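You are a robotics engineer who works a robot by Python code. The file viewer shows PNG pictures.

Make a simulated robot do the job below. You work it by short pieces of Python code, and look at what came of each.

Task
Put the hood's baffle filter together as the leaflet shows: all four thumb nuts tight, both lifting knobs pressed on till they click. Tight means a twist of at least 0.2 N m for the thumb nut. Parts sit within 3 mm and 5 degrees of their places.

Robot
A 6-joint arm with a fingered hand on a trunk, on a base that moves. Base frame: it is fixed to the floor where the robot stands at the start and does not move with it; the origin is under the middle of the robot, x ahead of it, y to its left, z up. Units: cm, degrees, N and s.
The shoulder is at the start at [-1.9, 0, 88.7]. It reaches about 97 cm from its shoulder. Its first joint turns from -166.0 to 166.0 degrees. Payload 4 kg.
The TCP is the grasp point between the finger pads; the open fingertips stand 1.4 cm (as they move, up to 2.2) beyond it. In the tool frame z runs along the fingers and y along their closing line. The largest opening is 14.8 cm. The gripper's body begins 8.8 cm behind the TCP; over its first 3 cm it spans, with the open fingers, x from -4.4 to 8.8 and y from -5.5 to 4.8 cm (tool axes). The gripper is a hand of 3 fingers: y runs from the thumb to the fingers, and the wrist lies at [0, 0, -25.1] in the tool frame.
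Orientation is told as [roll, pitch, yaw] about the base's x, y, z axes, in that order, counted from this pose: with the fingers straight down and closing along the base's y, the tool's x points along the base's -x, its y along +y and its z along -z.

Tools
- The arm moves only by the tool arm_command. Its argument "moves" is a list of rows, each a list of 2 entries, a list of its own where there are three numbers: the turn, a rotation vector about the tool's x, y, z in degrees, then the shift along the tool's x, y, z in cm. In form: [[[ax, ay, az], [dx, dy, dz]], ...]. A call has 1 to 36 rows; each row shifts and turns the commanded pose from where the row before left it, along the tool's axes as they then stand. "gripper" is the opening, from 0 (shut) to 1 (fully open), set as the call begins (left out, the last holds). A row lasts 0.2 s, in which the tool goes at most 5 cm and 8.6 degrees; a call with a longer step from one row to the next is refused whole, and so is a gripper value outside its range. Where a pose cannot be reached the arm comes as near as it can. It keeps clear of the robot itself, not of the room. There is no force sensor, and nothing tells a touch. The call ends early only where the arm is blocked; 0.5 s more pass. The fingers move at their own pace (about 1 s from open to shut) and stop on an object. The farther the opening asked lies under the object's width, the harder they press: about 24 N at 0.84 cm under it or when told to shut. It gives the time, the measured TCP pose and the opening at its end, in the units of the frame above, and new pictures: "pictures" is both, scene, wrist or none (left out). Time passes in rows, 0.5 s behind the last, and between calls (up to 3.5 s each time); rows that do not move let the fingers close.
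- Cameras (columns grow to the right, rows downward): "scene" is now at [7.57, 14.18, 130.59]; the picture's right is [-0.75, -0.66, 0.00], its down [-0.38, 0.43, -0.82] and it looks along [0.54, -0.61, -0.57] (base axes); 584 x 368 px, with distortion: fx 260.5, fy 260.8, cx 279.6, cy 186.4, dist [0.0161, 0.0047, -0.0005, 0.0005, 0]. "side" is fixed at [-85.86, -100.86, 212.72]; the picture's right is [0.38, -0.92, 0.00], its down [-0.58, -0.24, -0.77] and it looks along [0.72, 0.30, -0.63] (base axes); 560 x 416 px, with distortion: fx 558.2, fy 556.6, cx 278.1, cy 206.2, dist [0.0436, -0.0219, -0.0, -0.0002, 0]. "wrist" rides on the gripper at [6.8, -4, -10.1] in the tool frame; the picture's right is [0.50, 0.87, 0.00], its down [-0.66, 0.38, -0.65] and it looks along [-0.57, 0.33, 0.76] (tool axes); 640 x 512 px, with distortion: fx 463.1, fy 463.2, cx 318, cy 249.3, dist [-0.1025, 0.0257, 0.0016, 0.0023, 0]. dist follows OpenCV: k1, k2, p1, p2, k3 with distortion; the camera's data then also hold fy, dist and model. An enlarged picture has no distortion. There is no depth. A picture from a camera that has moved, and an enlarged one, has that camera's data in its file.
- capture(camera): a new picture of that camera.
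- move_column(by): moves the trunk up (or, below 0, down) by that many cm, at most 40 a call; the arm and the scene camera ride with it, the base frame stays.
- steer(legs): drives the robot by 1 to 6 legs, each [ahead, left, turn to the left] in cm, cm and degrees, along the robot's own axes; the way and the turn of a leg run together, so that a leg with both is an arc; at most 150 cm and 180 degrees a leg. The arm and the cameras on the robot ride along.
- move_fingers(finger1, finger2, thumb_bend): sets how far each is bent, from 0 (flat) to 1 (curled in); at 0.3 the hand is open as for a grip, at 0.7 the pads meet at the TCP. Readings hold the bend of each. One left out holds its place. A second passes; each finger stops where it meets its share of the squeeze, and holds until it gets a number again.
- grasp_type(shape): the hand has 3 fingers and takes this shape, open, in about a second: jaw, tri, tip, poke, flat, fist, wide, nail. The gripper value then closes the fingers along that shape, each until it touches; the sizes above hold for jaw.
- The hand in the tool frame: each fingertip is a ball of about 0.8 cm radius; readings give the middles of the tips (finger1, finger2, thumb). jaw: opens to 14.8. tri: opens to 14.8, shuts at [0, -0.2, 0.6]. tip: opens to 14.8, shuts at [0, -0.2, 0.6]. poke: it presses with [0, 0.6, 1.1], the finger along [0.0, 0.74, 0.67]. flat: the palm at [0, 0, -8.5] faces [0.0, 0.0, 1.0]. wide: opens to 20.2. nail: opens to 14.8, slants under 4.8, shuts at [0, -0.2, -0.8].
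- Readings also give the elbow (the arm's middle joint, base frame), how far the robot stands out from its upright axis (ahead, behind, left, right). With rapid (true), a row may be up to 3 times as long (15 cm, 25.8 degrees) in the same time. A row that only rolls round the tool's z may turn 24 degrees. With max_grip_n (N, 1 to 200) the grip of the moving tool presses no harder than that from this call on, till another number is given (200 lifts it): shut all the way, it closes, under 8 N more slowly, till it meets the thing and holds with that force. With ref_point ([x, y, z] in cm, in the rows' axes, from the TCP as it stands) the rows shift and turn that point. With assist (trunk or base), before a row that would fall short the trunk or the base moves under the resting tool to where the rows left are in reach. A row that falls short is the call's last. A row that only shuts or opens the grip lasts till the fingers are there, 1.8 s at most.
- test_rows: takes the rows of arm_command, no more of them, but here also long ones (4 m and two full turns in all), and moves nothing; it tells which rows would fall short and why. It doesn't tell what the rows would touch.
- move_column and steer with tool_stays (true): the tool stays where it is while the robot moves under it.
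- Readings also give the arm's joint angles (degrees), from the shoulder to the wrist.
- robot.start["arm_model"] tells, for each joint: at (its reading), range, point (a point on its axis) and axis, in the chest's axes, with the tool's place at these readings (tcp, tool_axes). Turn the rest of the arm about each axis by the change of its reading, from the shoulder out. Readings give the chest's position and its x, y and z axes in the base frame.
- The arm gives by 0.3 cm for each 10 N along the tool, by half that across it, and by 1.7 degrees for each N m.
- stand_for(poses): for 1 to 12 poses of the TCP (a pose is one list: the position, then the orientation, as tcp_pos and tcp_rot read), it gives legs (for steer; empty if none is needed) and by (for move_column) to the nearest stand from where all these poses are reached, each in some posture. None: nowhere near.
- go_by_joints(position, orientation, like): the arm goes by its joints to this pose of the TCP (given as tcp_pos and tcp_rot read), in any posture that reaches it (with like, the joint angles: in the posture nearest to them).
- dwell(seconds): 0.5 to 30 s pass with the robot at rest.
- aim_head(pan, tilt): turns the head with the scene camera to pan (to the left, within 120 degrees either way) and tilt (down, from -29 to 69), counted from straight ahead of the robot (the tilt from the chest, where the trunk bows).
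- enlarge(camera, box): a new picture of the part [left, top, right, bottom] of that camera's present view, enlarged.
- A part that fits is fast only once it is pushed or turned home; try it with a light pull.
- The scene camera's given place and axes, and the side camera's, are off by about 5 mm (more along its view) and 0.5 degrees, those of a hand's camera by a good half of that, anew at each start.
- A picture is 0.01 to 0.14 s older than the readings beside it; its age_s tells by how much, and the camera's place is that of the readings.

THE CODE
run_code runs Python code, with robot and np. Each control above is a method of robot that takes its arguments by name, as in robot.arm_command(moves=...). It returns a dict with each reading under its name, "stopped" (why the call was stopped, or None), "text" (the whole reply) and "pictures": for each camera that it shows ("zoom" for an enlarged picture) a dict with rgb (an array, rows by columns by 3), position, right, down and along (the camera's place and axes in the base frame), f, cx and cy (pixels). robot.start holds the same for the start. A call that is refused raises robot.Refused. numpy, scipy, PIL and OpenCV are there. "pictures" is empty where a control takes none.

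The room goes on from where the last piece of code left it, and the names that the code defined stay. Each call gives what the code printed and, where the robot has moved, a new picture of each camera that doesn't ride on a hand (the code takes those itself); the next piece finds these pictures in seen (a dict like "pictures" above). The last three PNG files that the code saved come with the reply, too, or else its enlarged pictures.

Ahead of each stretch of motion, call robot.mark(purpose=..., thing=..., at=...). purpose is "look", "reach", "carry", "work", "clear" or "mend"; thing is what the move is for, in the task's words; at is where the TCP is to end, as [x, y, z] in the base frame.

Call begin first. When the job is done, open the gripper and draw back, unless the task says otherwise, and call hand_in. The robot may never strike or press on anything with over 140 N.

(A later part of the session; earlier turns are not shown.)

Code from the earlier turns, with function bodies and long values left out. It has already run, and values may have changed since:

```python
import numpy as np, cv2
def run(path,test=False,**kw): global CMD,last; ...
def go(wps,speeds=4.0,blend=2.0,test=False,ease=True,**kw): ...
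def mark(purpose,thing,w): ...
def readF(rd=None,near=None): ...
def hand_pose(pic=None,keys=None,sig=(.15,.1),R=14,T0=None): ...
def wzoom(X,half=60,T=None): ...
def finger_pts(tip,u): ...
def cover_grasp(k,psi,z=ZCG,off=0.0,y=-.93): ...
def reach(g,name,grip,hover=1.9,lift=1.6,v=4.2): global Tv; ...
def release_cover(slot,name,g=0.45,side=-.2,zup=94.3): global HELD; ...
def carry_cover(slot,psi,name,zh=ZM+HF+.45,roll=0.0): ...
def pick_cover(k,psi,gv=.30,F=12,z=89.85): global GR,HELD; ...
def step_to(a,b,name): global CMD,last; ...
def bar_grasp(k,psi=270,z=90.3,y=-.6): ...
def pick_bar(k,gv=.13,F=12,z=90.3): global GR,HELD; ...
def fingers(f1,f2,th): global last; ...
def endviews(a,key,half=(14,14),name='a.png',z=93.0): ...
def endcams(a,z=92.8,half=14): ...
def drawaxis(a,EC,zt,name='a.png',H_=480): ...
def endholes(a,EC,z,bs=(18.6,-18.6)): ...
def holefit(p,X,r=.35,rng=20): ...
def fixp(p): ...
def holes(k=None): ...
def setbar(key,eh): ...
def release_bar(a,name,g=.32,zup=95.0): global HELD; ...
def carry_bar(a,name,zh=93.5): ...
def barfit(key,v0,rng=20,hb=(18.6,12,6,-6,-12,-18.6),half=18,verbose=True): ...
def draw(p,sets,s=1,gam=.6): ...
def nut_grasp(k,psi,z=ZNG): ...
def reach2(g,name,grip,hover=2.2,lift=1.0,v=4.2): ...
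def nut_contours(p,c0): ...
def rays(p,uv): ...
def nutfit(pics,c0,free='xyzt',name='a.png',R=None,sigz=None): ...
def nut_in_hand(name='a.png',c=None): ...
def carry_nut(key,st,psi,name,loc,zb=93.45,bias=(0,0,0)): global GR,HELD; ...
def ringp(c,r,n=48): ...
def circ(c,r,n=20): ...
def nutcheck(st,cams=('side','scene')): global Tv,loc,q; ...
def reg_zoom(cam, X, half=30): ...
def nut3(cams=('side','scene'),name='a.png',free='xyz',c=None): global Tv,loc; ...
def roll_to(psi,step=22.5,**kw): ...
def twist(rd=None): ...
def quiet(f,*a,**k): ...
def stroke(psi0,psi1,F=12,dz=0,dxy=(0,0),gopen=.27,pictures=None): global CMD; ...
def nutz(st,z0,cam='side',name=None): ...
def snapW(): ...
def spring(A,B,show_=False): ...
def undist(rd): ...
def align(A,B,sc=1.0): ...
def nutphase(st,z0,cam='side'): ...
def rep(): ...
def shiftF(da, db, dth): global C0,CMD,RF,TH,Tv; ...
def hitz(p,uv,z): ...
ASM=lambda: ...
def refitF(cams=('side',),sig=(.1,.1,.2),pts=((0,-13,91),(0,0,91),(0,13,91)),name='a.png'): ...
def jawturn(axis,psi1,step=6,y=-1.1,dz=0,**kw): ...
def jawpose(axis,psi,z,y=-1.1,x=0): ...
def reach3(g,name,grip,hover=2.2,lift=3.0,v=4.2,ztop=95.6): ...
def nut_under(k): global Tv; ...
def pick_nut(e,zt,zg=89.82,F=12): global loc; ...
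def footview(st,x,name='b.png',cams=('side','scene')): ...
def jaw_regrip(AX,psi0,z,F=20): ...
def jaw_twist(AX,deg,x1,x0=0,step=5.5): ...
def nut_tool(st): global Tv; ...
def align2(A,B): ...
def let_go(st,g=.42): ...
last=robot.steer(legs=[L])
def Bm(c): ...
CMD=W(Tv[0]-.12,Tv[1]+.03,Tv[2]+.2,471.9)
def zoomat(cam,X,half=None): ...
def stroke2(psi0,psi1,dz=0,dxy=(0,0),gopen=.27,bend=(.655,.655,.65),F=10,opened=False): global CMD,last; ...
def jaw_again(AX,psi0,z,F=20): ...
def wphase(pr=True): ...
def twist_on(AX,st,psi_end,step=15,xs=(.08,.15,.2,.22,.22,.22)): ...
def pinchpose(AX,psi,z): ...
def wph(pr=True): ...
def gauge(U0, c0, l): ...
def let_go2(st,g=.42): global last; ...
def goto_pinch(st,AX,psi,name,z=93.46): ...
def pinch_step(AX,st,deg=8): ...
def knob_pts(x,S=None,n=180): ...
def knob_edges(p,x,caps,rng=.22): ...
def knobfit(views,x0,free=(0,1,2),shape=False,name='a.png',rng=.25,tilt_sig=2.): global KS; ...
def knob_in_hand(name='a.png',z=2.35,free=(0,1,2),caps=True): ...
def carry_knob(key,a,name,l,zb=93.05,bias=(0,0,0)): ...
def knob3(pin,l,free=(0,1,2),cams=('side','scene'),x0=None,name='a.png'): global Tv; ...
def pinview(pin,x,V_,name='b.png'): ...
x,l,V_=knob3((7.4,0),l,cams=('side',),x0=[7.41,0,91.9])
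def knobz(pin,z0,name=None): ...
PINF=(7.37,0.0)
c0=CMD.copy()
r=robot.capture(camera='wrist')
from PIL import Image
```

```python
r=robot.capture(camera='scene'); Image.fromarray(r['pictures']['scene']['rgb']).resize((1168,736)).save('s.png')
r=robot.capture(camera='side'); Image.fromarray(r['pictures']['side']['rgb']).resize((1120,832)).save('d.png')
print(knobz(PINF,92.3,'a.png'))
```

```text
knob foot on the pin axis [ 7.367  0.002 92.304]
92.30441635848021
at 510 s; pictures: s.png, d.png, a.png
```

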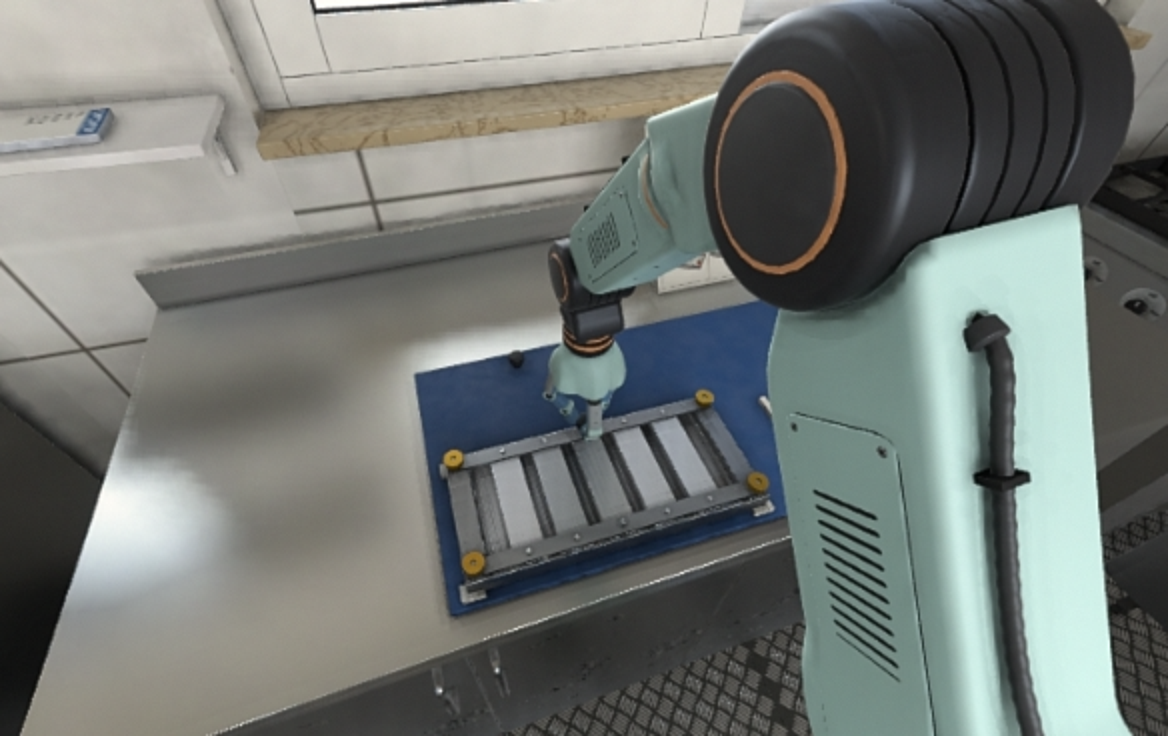

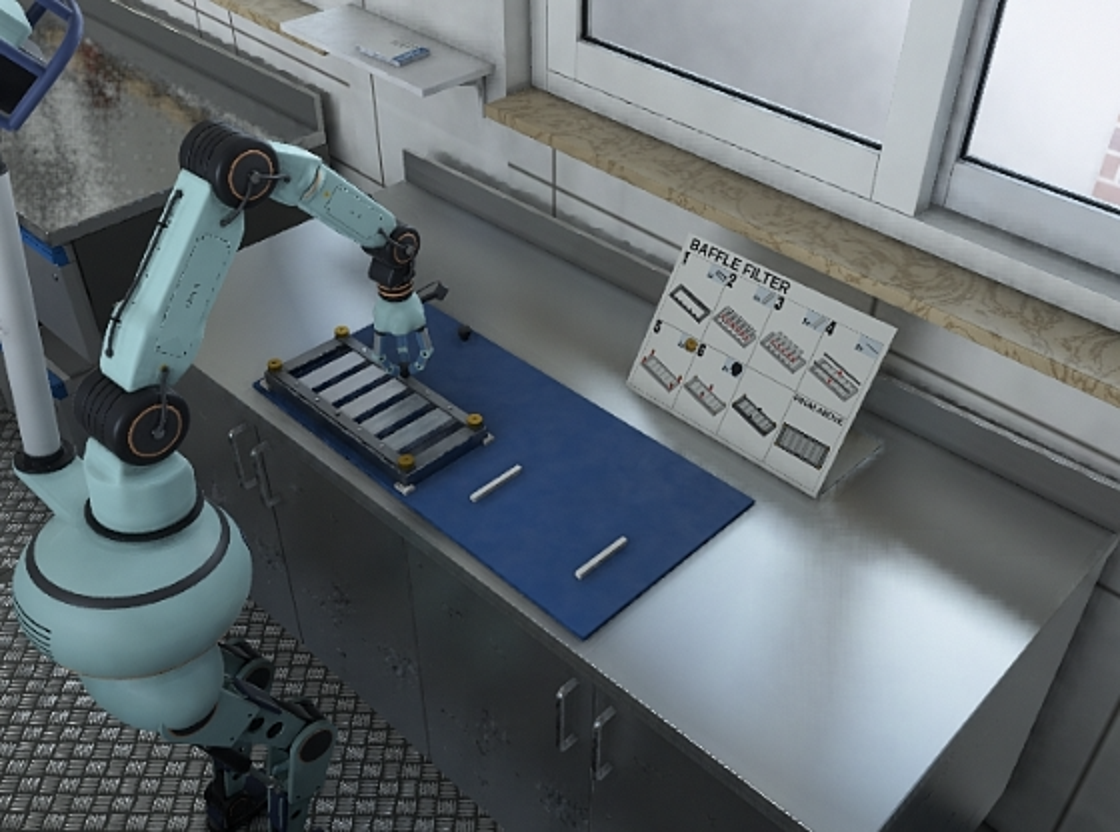

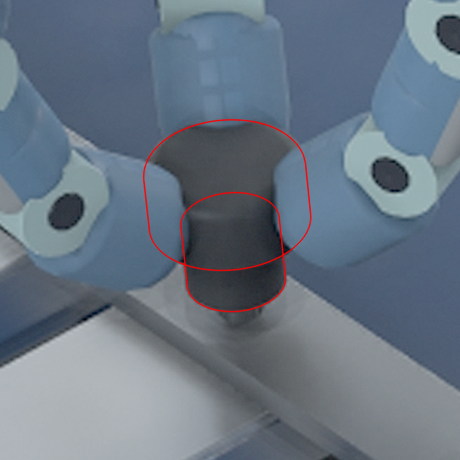

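```python
r=robot.enlarge(camera='side',box=[305,150,400,235]); Image.fromarray(r['pictures']['zoom']['rgb']).save('a.png')
r=robot.enlarge(camera='side',box=[355,170,440,250]); Image.fromarray(r['pictures']['zoom']['rgb']).save('b.png')
r=robot.enlarge(camera='side',box=[120,150,260,255]); Image.fromarray(r['pictures']['zoom']['rgb']).save('c.png')
```

```text
at 510 s; pictures: a.png, b.png, c.png
```

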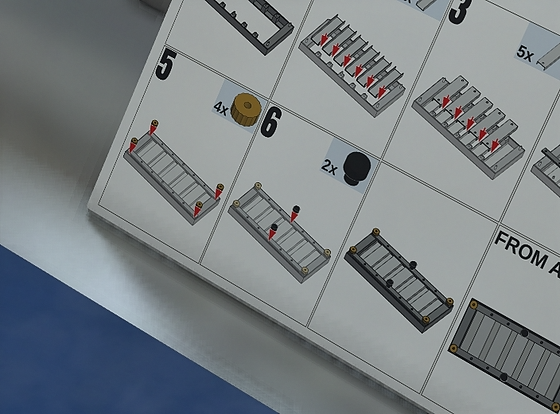

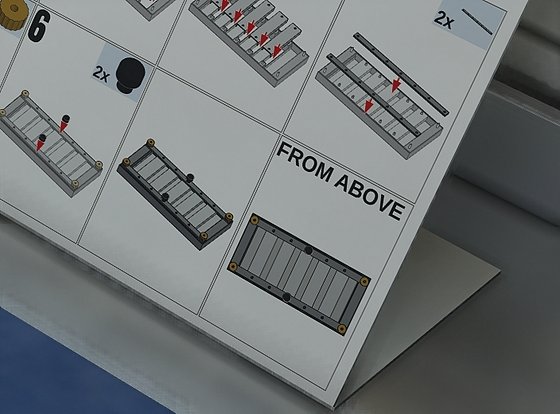

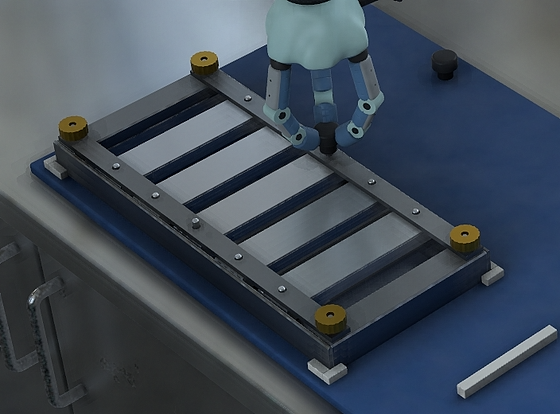

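```python
g=CMD.copy(); g[2]=96.1
mark('mend','lifting knob',g)
go([g],speeds=2.5)
print(readF(), last['grip_width'], last['stopped'])
x,l,V_=knob3(PINF,2.45)
print(x,l)
pinview(PINF,x,V_)
```

```text
t 510.4 read [  7.77   0.02  96.19   0.1    0.4  144.91] err [-0.04 -0.1   0.09  0.1   0.4  -0.09] w 1.97 stop None q7 128.6
   tips [[1.29, 0.9, 0.44], [-1.51, 0.82, 0.55], [0.05, -1.35, 0.51]] bend [0.67, 0.66, 0.66]
[  7.77456969   0.01904016  96.19         0.1          0.4        144.9076108 ] 1.97 None
   vision [  7.75  -0.03  96.12  -0.06   0.78 144.83] -cmd [-0.07 -0.15  0.02 -0.06  0.78 -0.17] -read [-0.02 -0.05 -0.07 -0.16  0.38 -0.07] 0.506 1672
Traceback (most recent call last):
  File "code215", line 5, in <module>
    x,l,V_=knob3(PINF,2.45)
           ~~~~~^^^^^^^^^^^
  File "code205", line 10, in knob3
    Tv,q=hand_pose(keys=ASM()); c=Tv[:3]+RofF(Tv)@l if x0 is None else np.array(x0,float)
                                         ~~~~~~~~^~
ValueError: matmul: Input operand 1 does not have enough dimensions (has 0, gufunc core with signature (n?,k),(k,m?)->(n?,m?) requires 1)
at 510 s; pictures: scene, side
```

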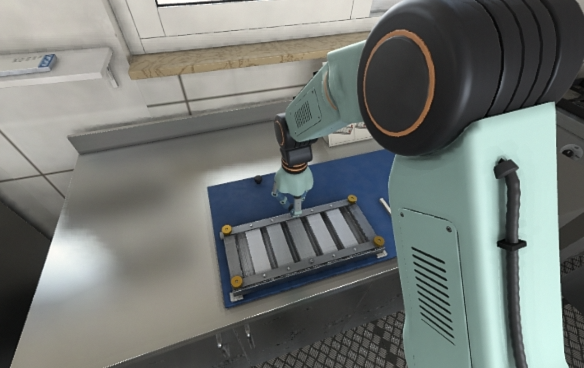

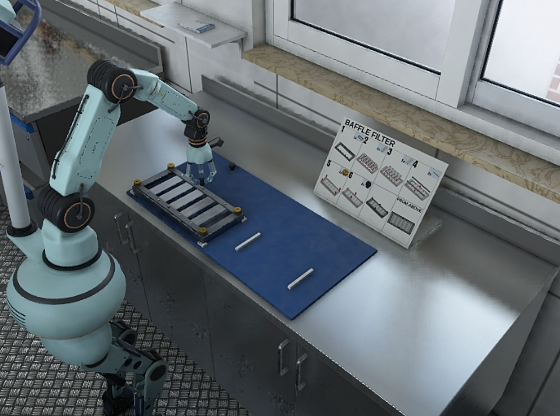

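```python
print(l if 'l' in globals() else None)
x,l2,V_=knob3(PINF,np.array(l),cams=('side',))
print(x,l2)
pinview(PINF,x,V_)
```

```text
[-0.33740795  0.27198398  2.36298739]
   vision [  7.75  -0.03  96.12  -0.07   0.78 144.84] -cmd [-0.07 -0.15  0.02 -0.07  0.78 -0.16] -read [-0.02 -0.05 -0.07 -0.17  0.38 -0.07] 0.506 1672
    side shift px [1.  0.7] px/cm 43.7 0.431 829
   knob foot [ 7.427  0.011 93.687] tilt [0. 0.] mad 0.01 [[29, 19], [27, 54]] 
   foot in tool [-0.32  0.16  2.43]
[ 7.42685707  0.0106879  93.68690949  0.          0.        ] [-0.32200912  0.15932449  2.43065828]
at 510 s; pictures: a.png, b.png
```

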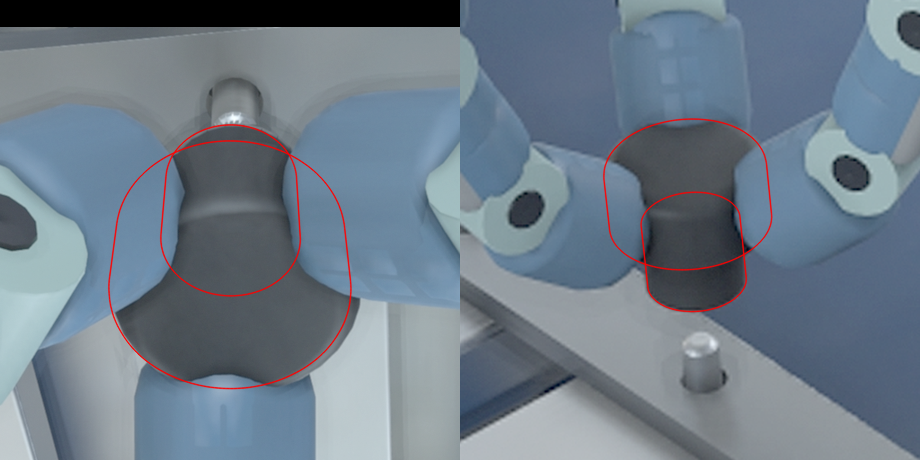

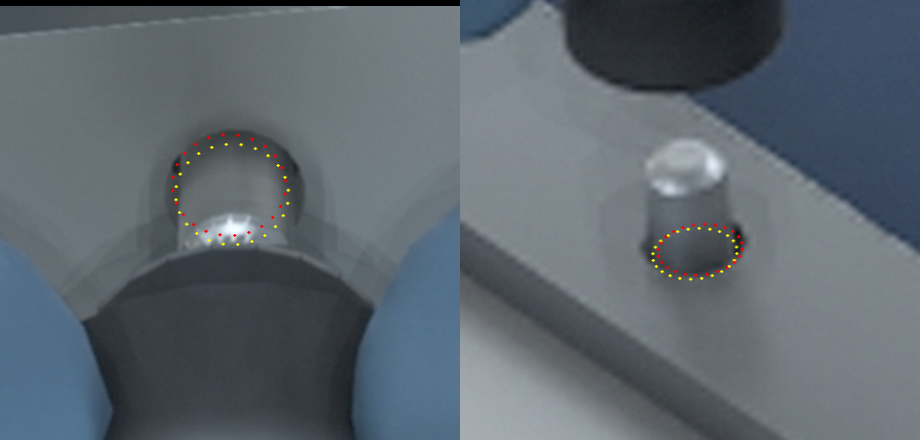

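```python
g=CMD.copy(); g[0]-=0.04; g[2]=94.27
mark('work','lifting knob',[g[0],g[1],94.15,0,0,145])
go([g],speeds=1.8)
print(readF())
z=knobz(PINF,readF()[2]-2.48,'a.png')
Tv,q=hand_pose(keys=ASM())
```

```text
t 511.2 read [  7.66   0.05  94.35   0.2    0.4  145.01] err [-0.11 -0.07  0.08  0.2   0.4   0.01] w 1.9 stop None q7 128.7
   tips [[1.2, 0.7, 0.38], [-1.44, 0.73, 0.41], [0.04, -1.32, 0.48]] bend [0.67, 0.67, 0.66]
[  7.66489654   0.05021387  94.35         0.2          0.4        145.0076108 ]
   knob foot on the pin axis [ 7.409 -0.028 91.955]
   vision [  7.83   0.    94.34  -0.04   0.75 144.97] -cmd [ 0.05 -0.12  0.07 -0.04  0.75 -0.03] -read [ 0.16 -0.05 -0.01 -0.24  0.35 -0.04] 0.508 1578
at 511 s; pictures: scene, side, a.png
```

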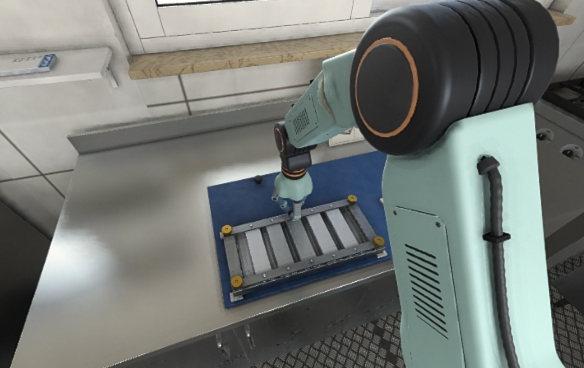

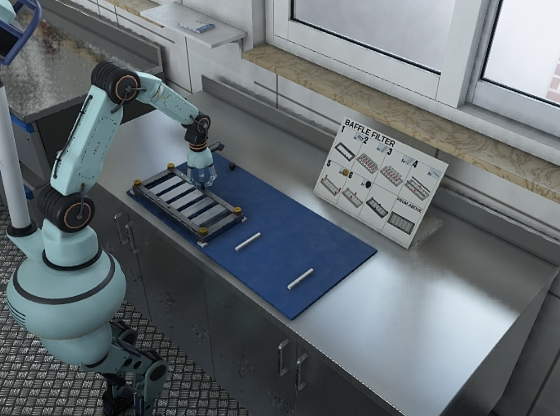

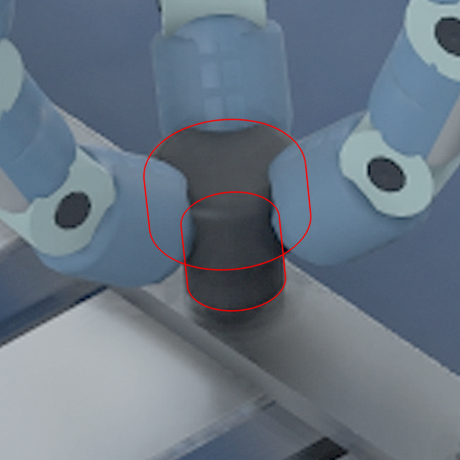

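```python
g=CMD.copy(); g[2]=92.7
go([g],speeds=1.0)
print(readF())
z=knobz(PINF,91.78,'a.png')
Tv,q=hand_pose(keys=ASM())
```

```text
t 512.0 read [  7.62  -0.05  94.07   0.     0.7  145.01] err [-0.16 -0.17  1.37  0.    0.7   0.01] w 2.06 stop None q7 128.7
   tips [[1.2, 0.7, 0.38], [-1.44, 0.85, 0.33], [0.06, -1.14, 0.46]] bend [0.68, 0.67, 0.66]
[  7.62070419  -0.05393524  94.07         0.           0.7        145.0076108 ]
   knob foot on the pin axis [ 7.378 -0.006 91.782]
   vision [  7.75   0.01  94.    -0.38   1.2  144.95] -cmd [-0.03 -0.11  1.3  -0.38  1.2  -0.05] -read [ 0.13  0.06 -0.07 -0.38  0.5  -0.06] 0.512 1554
at 512 s; pictures: scene, side, a.png
```

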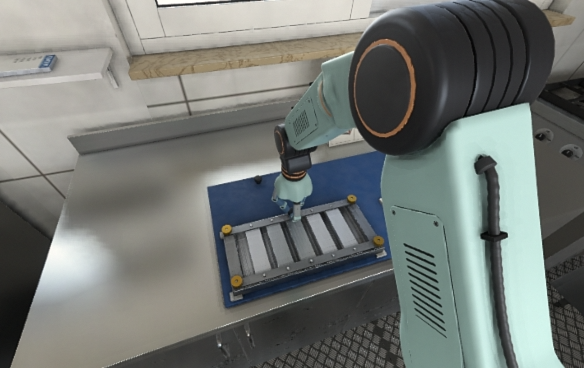

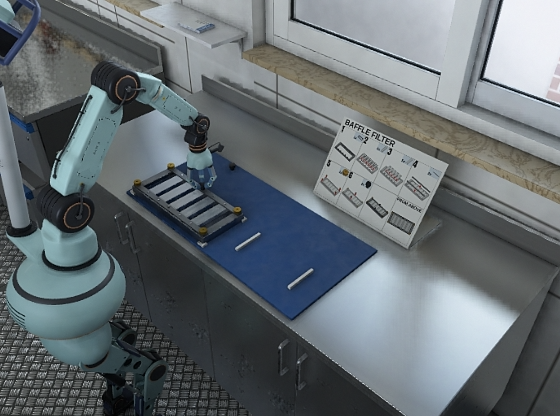

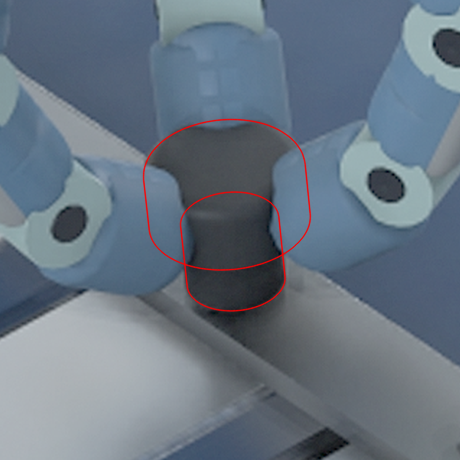

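```python
def grab(v):
    if isinstance(v,dict): return v['rgb']
    if isinstance(v,tuple):
        for e in v:
            if isinstance(e,dict) and 'rgb' in e: return e['rgb']
            if isinstance(e,np.ndarray) and e.ndim==3: return e
    return v
X=np.array([7.38,0,91.9])
a=zoomat('side',X,8); b=zoomat('scene',X,14); c=wzoom(X,50)
print(type(a),type(c))
ims=[Image.fromarray(np.clip(grab(v).astype(float)*1.6,0,255).astype(np.uint8)).resize((600,600)) for v in (a,b,c)]
o=Image.new('RGB',(1800,600))
for i,m in enumerate(ims): o.paste(m,(600*i,0))
o.save('a.png')
```

```text
<class 'dict'> <class 'dict'>
at 512 s; pictures: a.png
```

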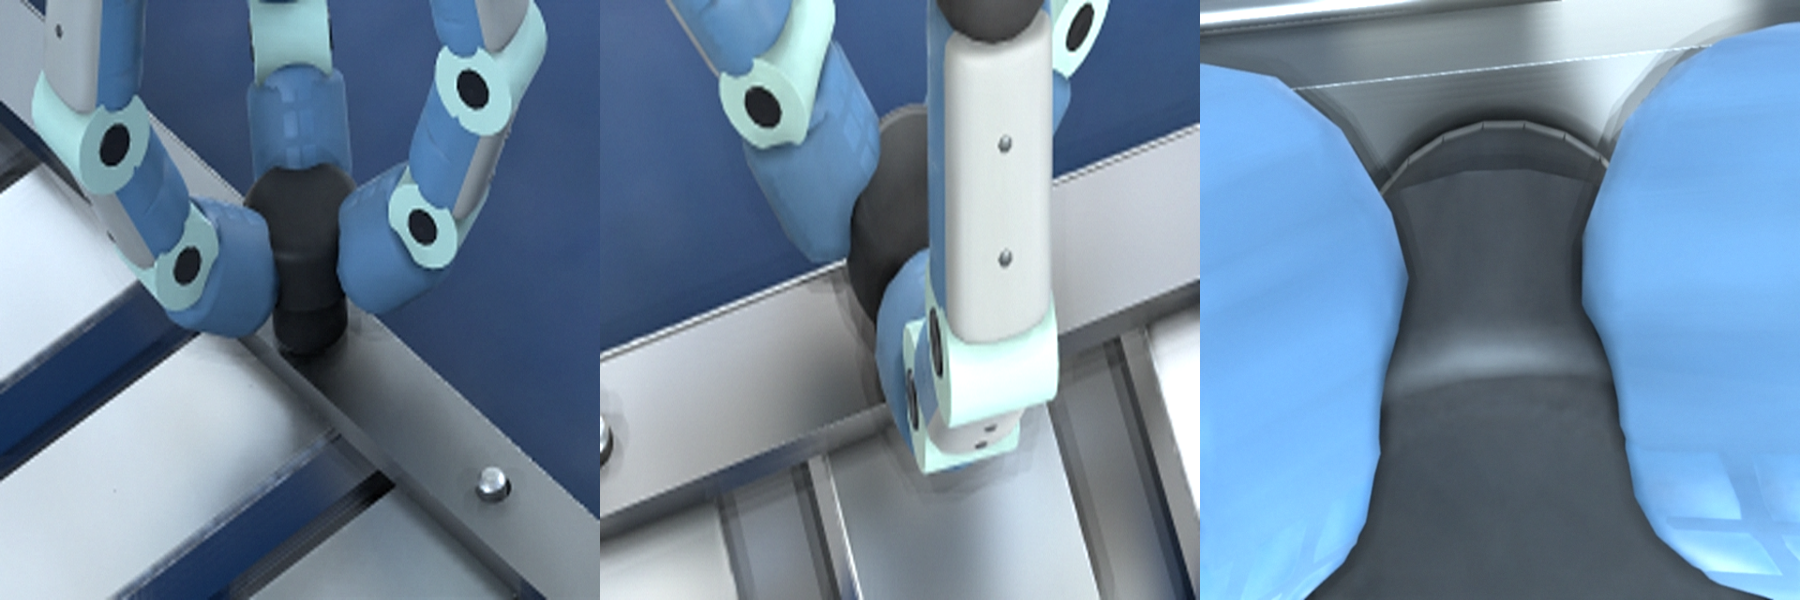

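```python
g=CMD.copy(); g[2]=94.48
mark('work','lifting knob',g)
go([g],speeds=1.5)
print(readF())
z=knobz(PINF,91.8,'a.png')
Tv,q=hand_pose(keys=ASM())
```

```text
t 512.9 read [  7.54  -0.01  94.7    0.1    0.4  145.01] err [-0.24 -0.13  0.22  0.1   0.4   0.01] w 1.93 stop None q7 128.7
   tips [[1.2, 0.7, 0.38], [-1.37, 0.86, 0.37], [0.03, -1.33, 0.46]] bend [0.67, 0.66, 0.66]
[  7.53884507  -0.01151964  94.7          0.1          0.4        145.0076108 ]
   knob foot on the pin axis [ 7.308  0.044 91.709]
   vision [  7.73   0.02  94.69  -0.13   0.87 144.99] -cmd [-0.05 -0.1   0.21 -0.13  0.87 -0.01] -read [ 0.19  0.03 -0.01 -0.23  0.47 -0.02] 0.506 1616
at 513 s; pictures: scene, side, a.png
```

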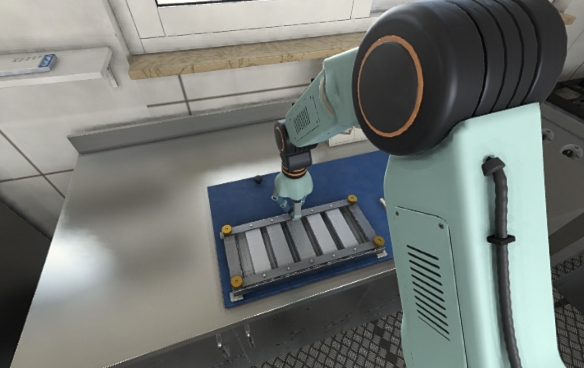

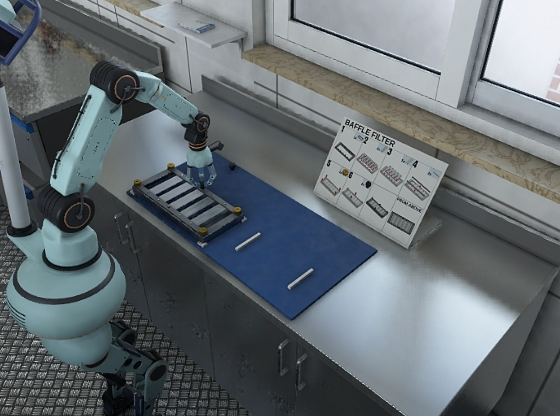

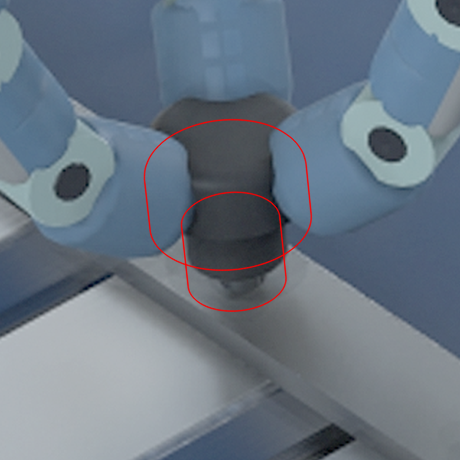

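```python
z=knobz(PINF,92.3,'a.png')
X=np.array([7.38,0,92.1])
a=zoomat('side',X,6); c=wzoom(X,60)
ims=[Image.fromarray(np.clip(grab(v).astype(float)*1.7,0,255).astype(np.uint8)).resize((700,700)) for v in (a,c)]
o=Image.new('RGB',(1400,700))
for i,m in enumerate(ims): o.paste(m,(700*i,0))
o.save('b.png')
for k in ['snr','sfr','snl','sfl']:
    try: print(k,nutz(k,93.15))
    except Exception as e: print(k,'err',e)
```

```text
knob foot on the pin axis [ 7.361  0.006 92.29 ]
   nut top on the stud axis [ -7.472 -18.55   93.152] phase 1.1
snr 93.15165939898408
   nut top on the stud axis [  7.354 -18.6    93.137] phase 2.0
sfr 93.13684117050077
   nut top on the stud axis [-7.426 18.623 93.205] phase 16.7
snl 93.2054753300422
   nut top on the stud axis [ 7.404 18.596 93.174] phase 9.4
sfl 93.17422932534745
at 513 s; pictures: a.png, b.png
```

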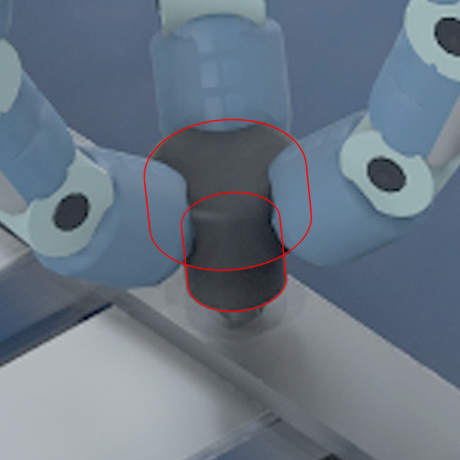

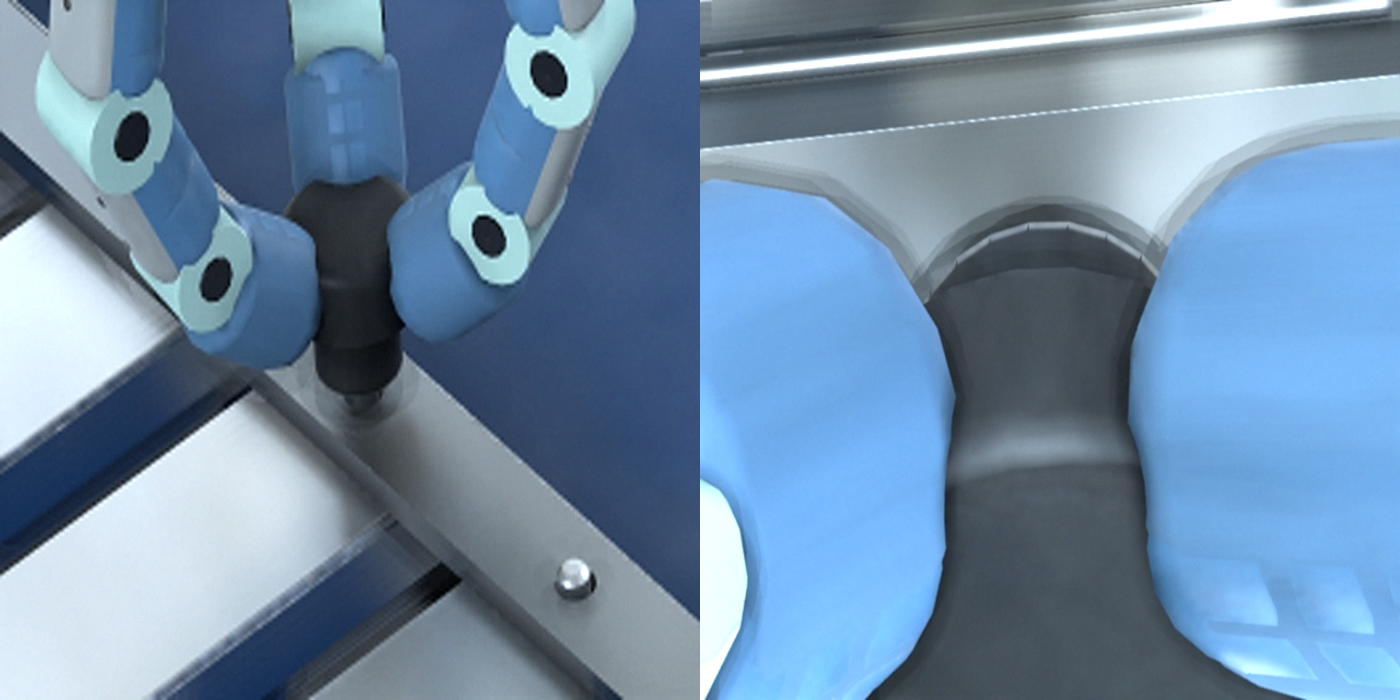

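```python
g=CMD.copy(); g[2]=97.0
mark('mend','lifting knob',g)
go([g],speeds=3.0)
x,l2,V_=knob3(PINF,np.array([-0.32,0.16,2.35]),free=(0,1,2,3,4),cams=('side',))
print(x,l2)
pinview(PINF,x,V_)
```

```text
t 513.5 read [  7.65   0.14  97.25   0.1    0.4  145.01] err [-0.13  0.02  0.25  0.1   0.4   0.01] w 1.93 stop None q7 128.6
   tips [[1.2, 0.7, 0.38], [-1.37, 0.86, 0.37], [0.03, -1.33, 0.46]] bend [0.67, 0.66, 0.66]
   vision [  7.62  -0.    97.15  -0.07   0.81 144.83] -cmd [-0.16 -0.12  0.15 -0.07  0.81 -0.17] -read [-0.03 -0.15 -0.1  -0.17  0.41 -0.17] 0.497 1731
    side shift px [1.6 0.8] px/cm 43.8 0.455 829
   knob foot [ 7.301  0.042 94.808] tilt [0.6 0.6] mad 0.0082 [[23, 16], [26, 55]] 
   foot in tool [-0.32  0.15  2.34]
[ 7.30133414  0.04204335 94.80837902  0.55163503  0.61768314] [-0.31831538  0.14637695  2.33519255]
at 513 s; pictures: scene, side, a.png, b.png
```

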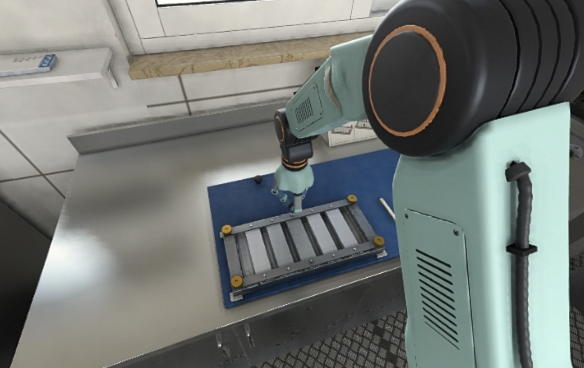

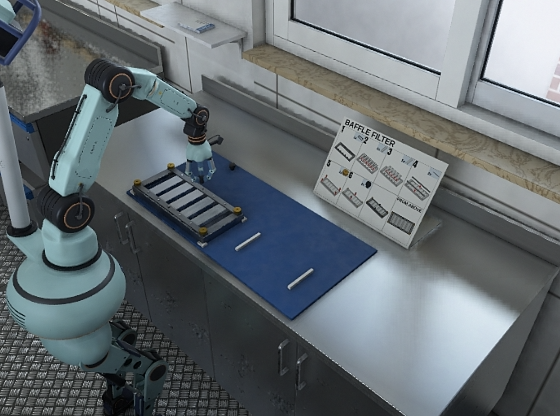

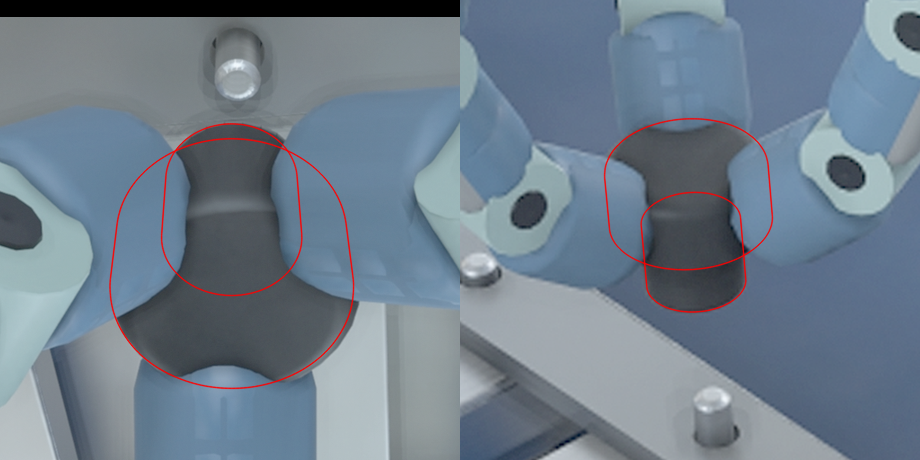

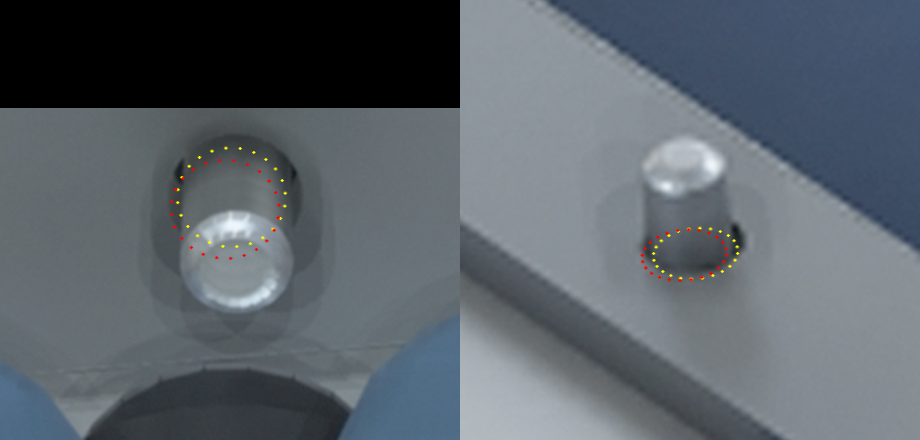

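```python
def kz(pin,z0,name=None):
    # robust foot height: try a few starts, take the one nearest the hand's prediction
    import io,contextlib
    with contextlib.redirect_stdout(io.StringIO()):
        return knobz(pin,z0,name)
import io,contextlib
LOG=[]
def step(pin,zc,v=1.5,name=None,lz=2.42):
    g=CMD.copy(); g[2]=zc
    with contextlib.redirect_stdout(io.StringIO()):
        go([g],speeds=v)
        rd=readF(); Tv_,q=hand_pose(keys=ASM())
    z=kz(pin,max(rd[2]-lz,91.78),name)
    tz=np.mean([t[2] for t in last['fingertips']])
    LOG.append((zc,rd[2],Tv_[2],z,tz))
    print('CMD %.2f read %.2f (%+.2f) vis %.2f (%+.2f) xy %.2f %.2f foot %.3f foot-CMD %.2f tipz %.2f w %.2f %s'%(zc,rd[2],rd[2]-zc,Tv_[2],Tv_[2]-zc,Tv_[0],Tv_[1],z,z-zc,tz,last['grip_width'],last['stopped']))
    return z
g=CMD.copy(); g[0]+=0.03; g[1]-=0.03; g[2]=94.8
mark('work','lifting knob',[g[0],g[1],94.15,0,0,145])
go([g],speeds=2.5)
rd=readF(); Tv,q=hand_pose(keys=ASM())
print(kz(PINF,rd[2]-2.42,'a.png'))
```

```text
t 514.0 read [  7.84   0.27  95.07   0.2    0.3  144.91] err [ 0.04  0.19  0.27  0.2   0.3  -0.09] w 1.93 stop None q7 128.8
   tips [[1.2, 0.7, 0.38], [-1.37, 0.86, 0.37], [0.03, -1.33, 0.46]] bend [0.67, 0.66, 0.66]
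   vision [  7.93   0.1   95.14  -0.05   0.73 144.98] -cmd [ 0.12  0.01  0.34 -0.05  0.73 -0.02] -read [ 0.09 -0.17  0.07 -0.25  0.43  0.08] 0.515 1595
92.8672477325671
at 514 s; pictures: scene, side, a.png
```

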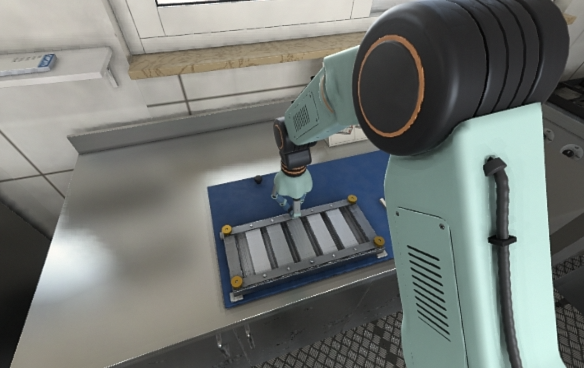

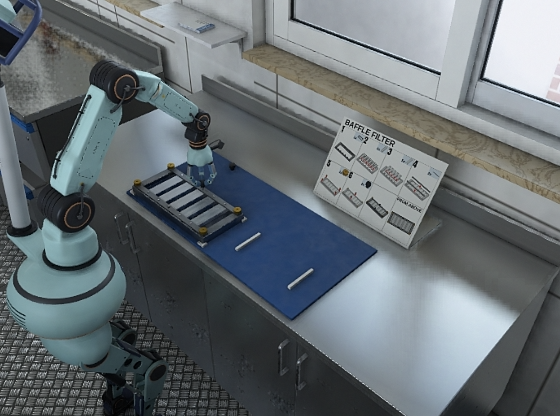

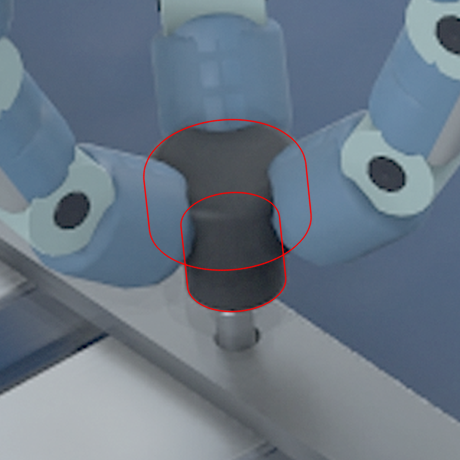

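```python
x,l2,V_=knob3(PINF,np.array([-0.32,0.15,2.34]),cams=('side',))
pinview(PINF,x,V_)
```

```text
vision [  7.93   0.1   95.15  -0.05   0.73 144.99] -cmd [ 0.12  0.01  0.35 -0.05  0.73 -0.01] -read [ 0.09 -0.17  0.08 -0.25  0.43  0.08] 0.514 1596
    side shift px [0.9 0.7] px/cm 43.5 0.42 934
   knob foot [ 7.571  0.145 92.713] tilt [0. 0.] mad 0.0076 [[22, 16], [27, 57]] 
   foot in tool [-0.35  0.17  2.43]
at 514 s; pictures: a.png, b.png
```

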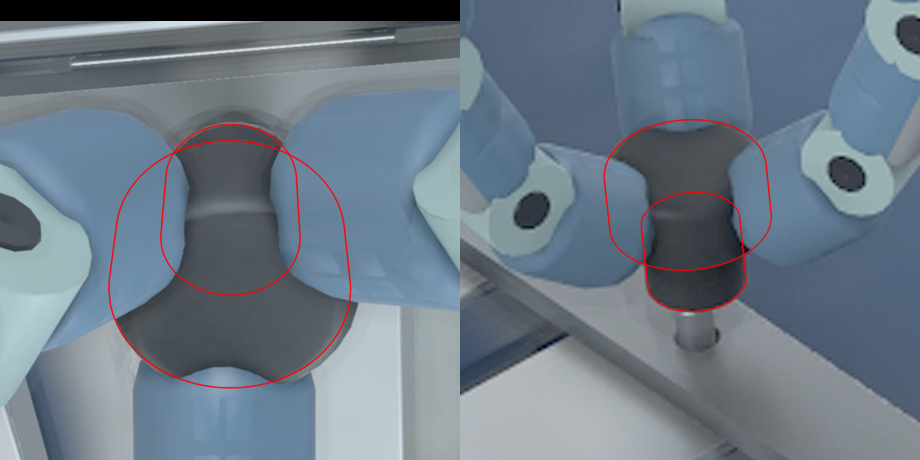

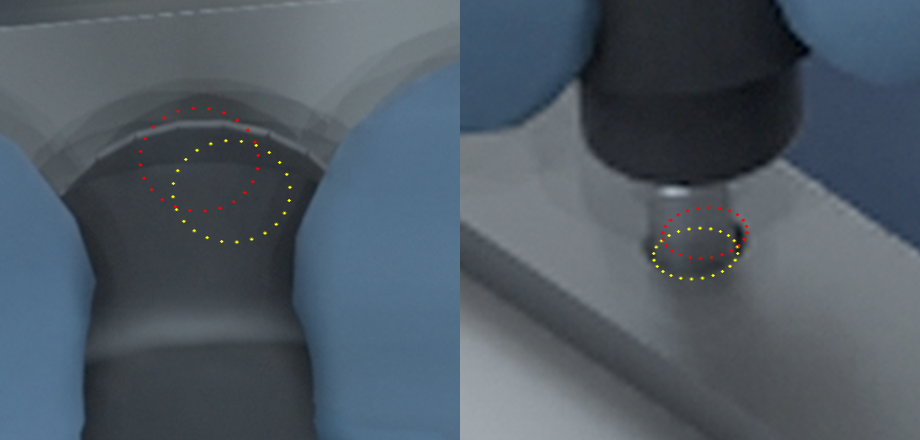

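```python
g1=CMD.copy(); g1[0]-=0.2; g1[1]-=0.14
g2=g1.copy(); g2[2]=94.6
run(np.array([g1,g1,g2]))
x,l2,V_=knob3(PINF,np.array([-0.33,0.16,2.39]),cams=('side',))
pinview(PINF,x,V_)
print(kz(PINF,x[2]))
```

```text
t 514.9 read [  7.74  -0.11  94.86   0.1    0.4  144.81] err [ 0.13 -0.06  0.26  0.1   0.4  -0.19] w 1.92 stop None q7 128.4
   tips [[1.21, 0.6, 0.44], [-1.38, 0.74, 0.44], [-0.03, -1.21, 0.4]] bend [0.68, 0.67, 0.66]
   vision [  7.65  -0.16  94.85  -0.12   0.78 144.78] -cmd [ 0.04 -0.11  0.25 -0.12  0.78 -0.22] -read [-0.09 -0.04 -0.01 -0.22  0.38 -0.03] 0.505 1591
    side shift px [0.8 1. ] px/cm 43.5 0.418 971
   knob foot [ 7.349 -0.06  92.491] tilt [0. 0.] mad 0.0079 [[20, 15], [20, 54]] 
   foot in tool [-0.33  0.1   2.35]
92.41813226820096
at 515 s; pictures: scene, side, a.png, b.png
```

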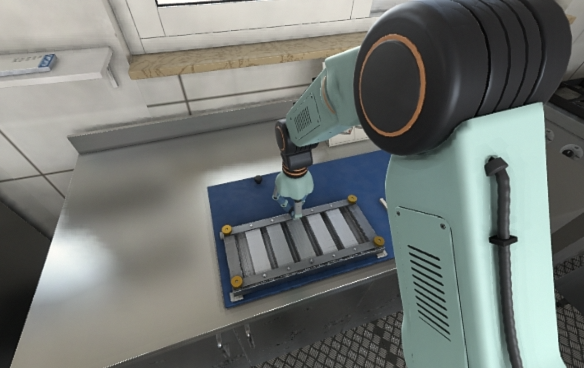

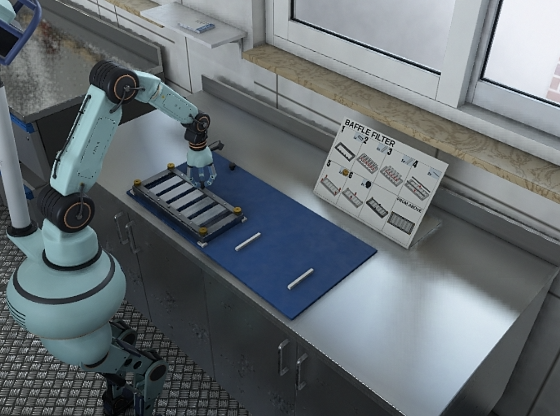

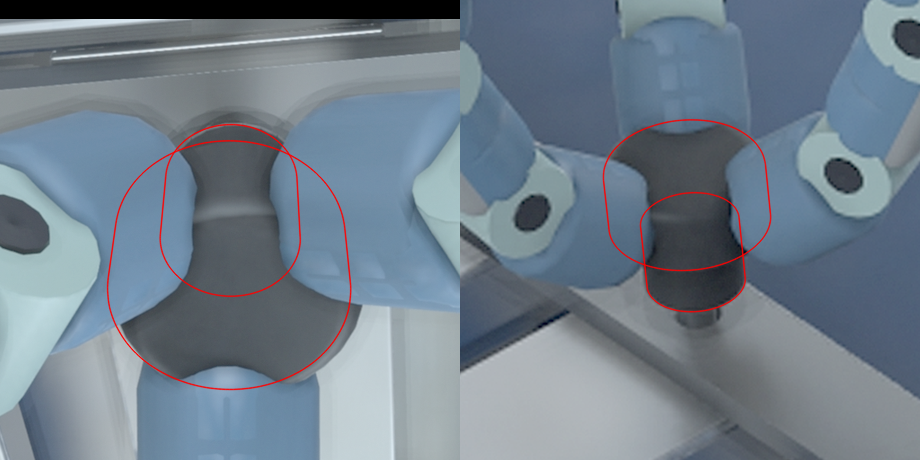

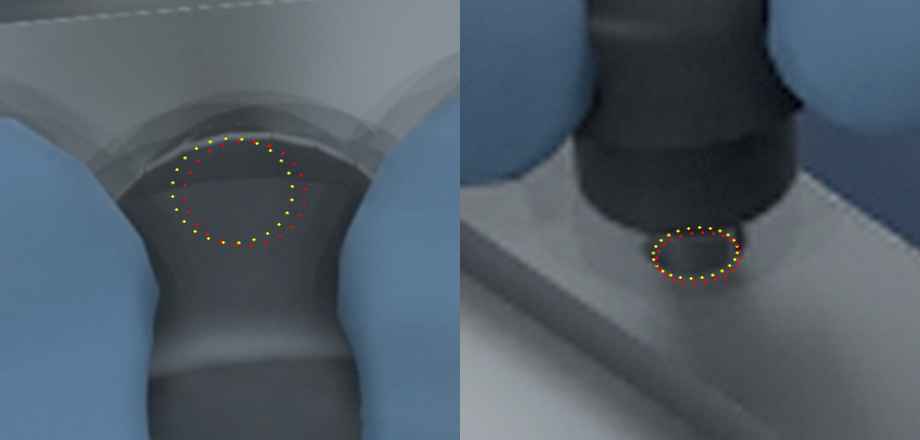

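```python
for i,zc in enumerate([94.4,94.2,94.0,93.8,93.6]):
    z=step(PINF,zc,name='k%d.png'%i)
    if z<91.82: break
```

```text
CMD 94.40 read 94.82 (+0.42) vis 94.86 (+0.46) xy 7.65 -0.19 foot 92.404 foot-CMD -2.00 tipz 0.43 w 1.93 None
CMD 94.20 read 94.37 (+0.17) vis 94.37 (+0.17) xy 7.67 -0.13 foot 91.934 foot-CMD -2.27 tipz 0.43 w 1.93 None
CMD 94.00 read 94.19 (+0.19) vis 94.25 (+0.25) xy 7.69 -0.11 foot 91.789 foot-CMD -2.21 tipz 0.43 w 1.93 None
at 516 s; pictures: scene, side, k0.png, k1.png, k2.png
```

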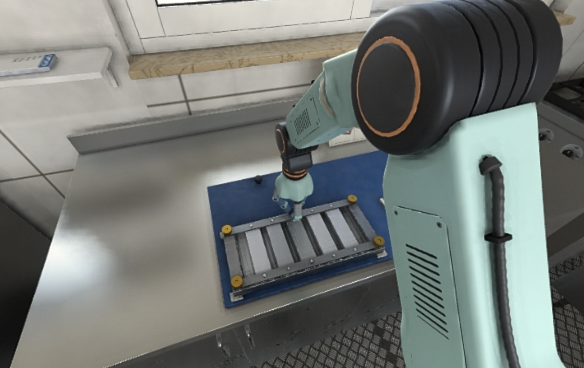

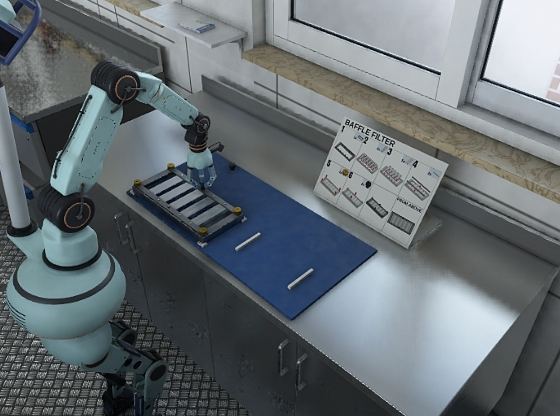

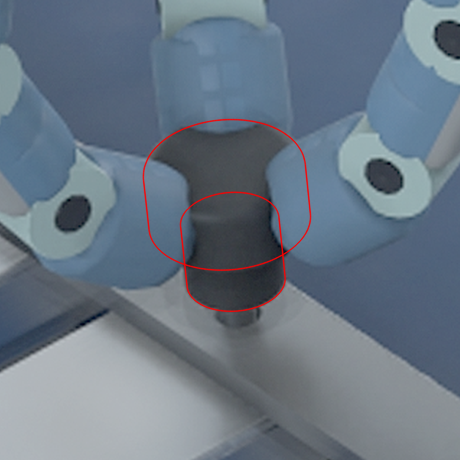

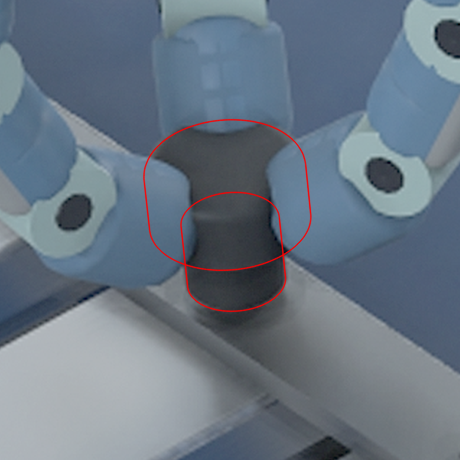

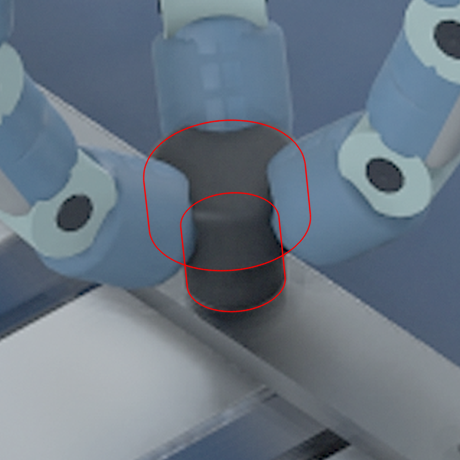

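```python
g1=CMD.copy(); g1[2]=92.95
g2=CMD.copy(); g2[2]=94.0
path=[]
for z in [93.7,93.35,93.05,92.95,92.95,93.2,93.55,93.85,93.98]:
    g=CMD.copy(); g[2]=z; path.append(g)
run(np.array(path))
print('foot',kz(PINF,91.78,'a.png'))
path=[]
for z in [93.98,93.98,93.98,94.1,94.25,94.4,94.55]:
    g=CMD.copy(); g[2]=z; path.append(g)
run(np.array(path),max_grip_n=2)
Tv,q=hand_pose(keys=ASM())
print('foot',kz(PINF,91.8,'b.png'),kz(PINF,92.3,'c.png'))
```

```text
t 518.0 read [  7.61  -0.06  94.17   0.     0.4  145.11] err [ 0.   -0.01  0.19  0.    0.4   0.11] w 1.99 stop None q7 128.4
   tips [[1.21, 0.6, 0.44], [-1.38, 0.74, 0.44], [-0.09, -1.24, 0.4]] bend [0.68, 0.67, 0.66]
foot 91.78228353116359
t 519.9 read [  7.56  -0.01  94.46   0.2    0.3  145.11] err [-0.05  0.04 -0.09  0.2   0.3   0.11] w 1.72 stop None q7 128.6
   tips [[1.41, 0.68, 0.53], [-1.51, 0.74, 0.47], [-0.03, -1.47, 0.58]] bend [0.66, 0.65, 0.66]
   vision [  7.66  -0.06  94.52  -0.08   0.78 144.98] -cmd [ 0.05 -0.01 -0.03 -0.08  0.78 -0.02] -read [ 0.1  -0.05  0.06 -0.28  0.48 -0.13] 0.504 1607
foot 91.77763637061625 92.17286666509263
at 520 s; pictures: scene, side, a.png, b.png, c.png
```

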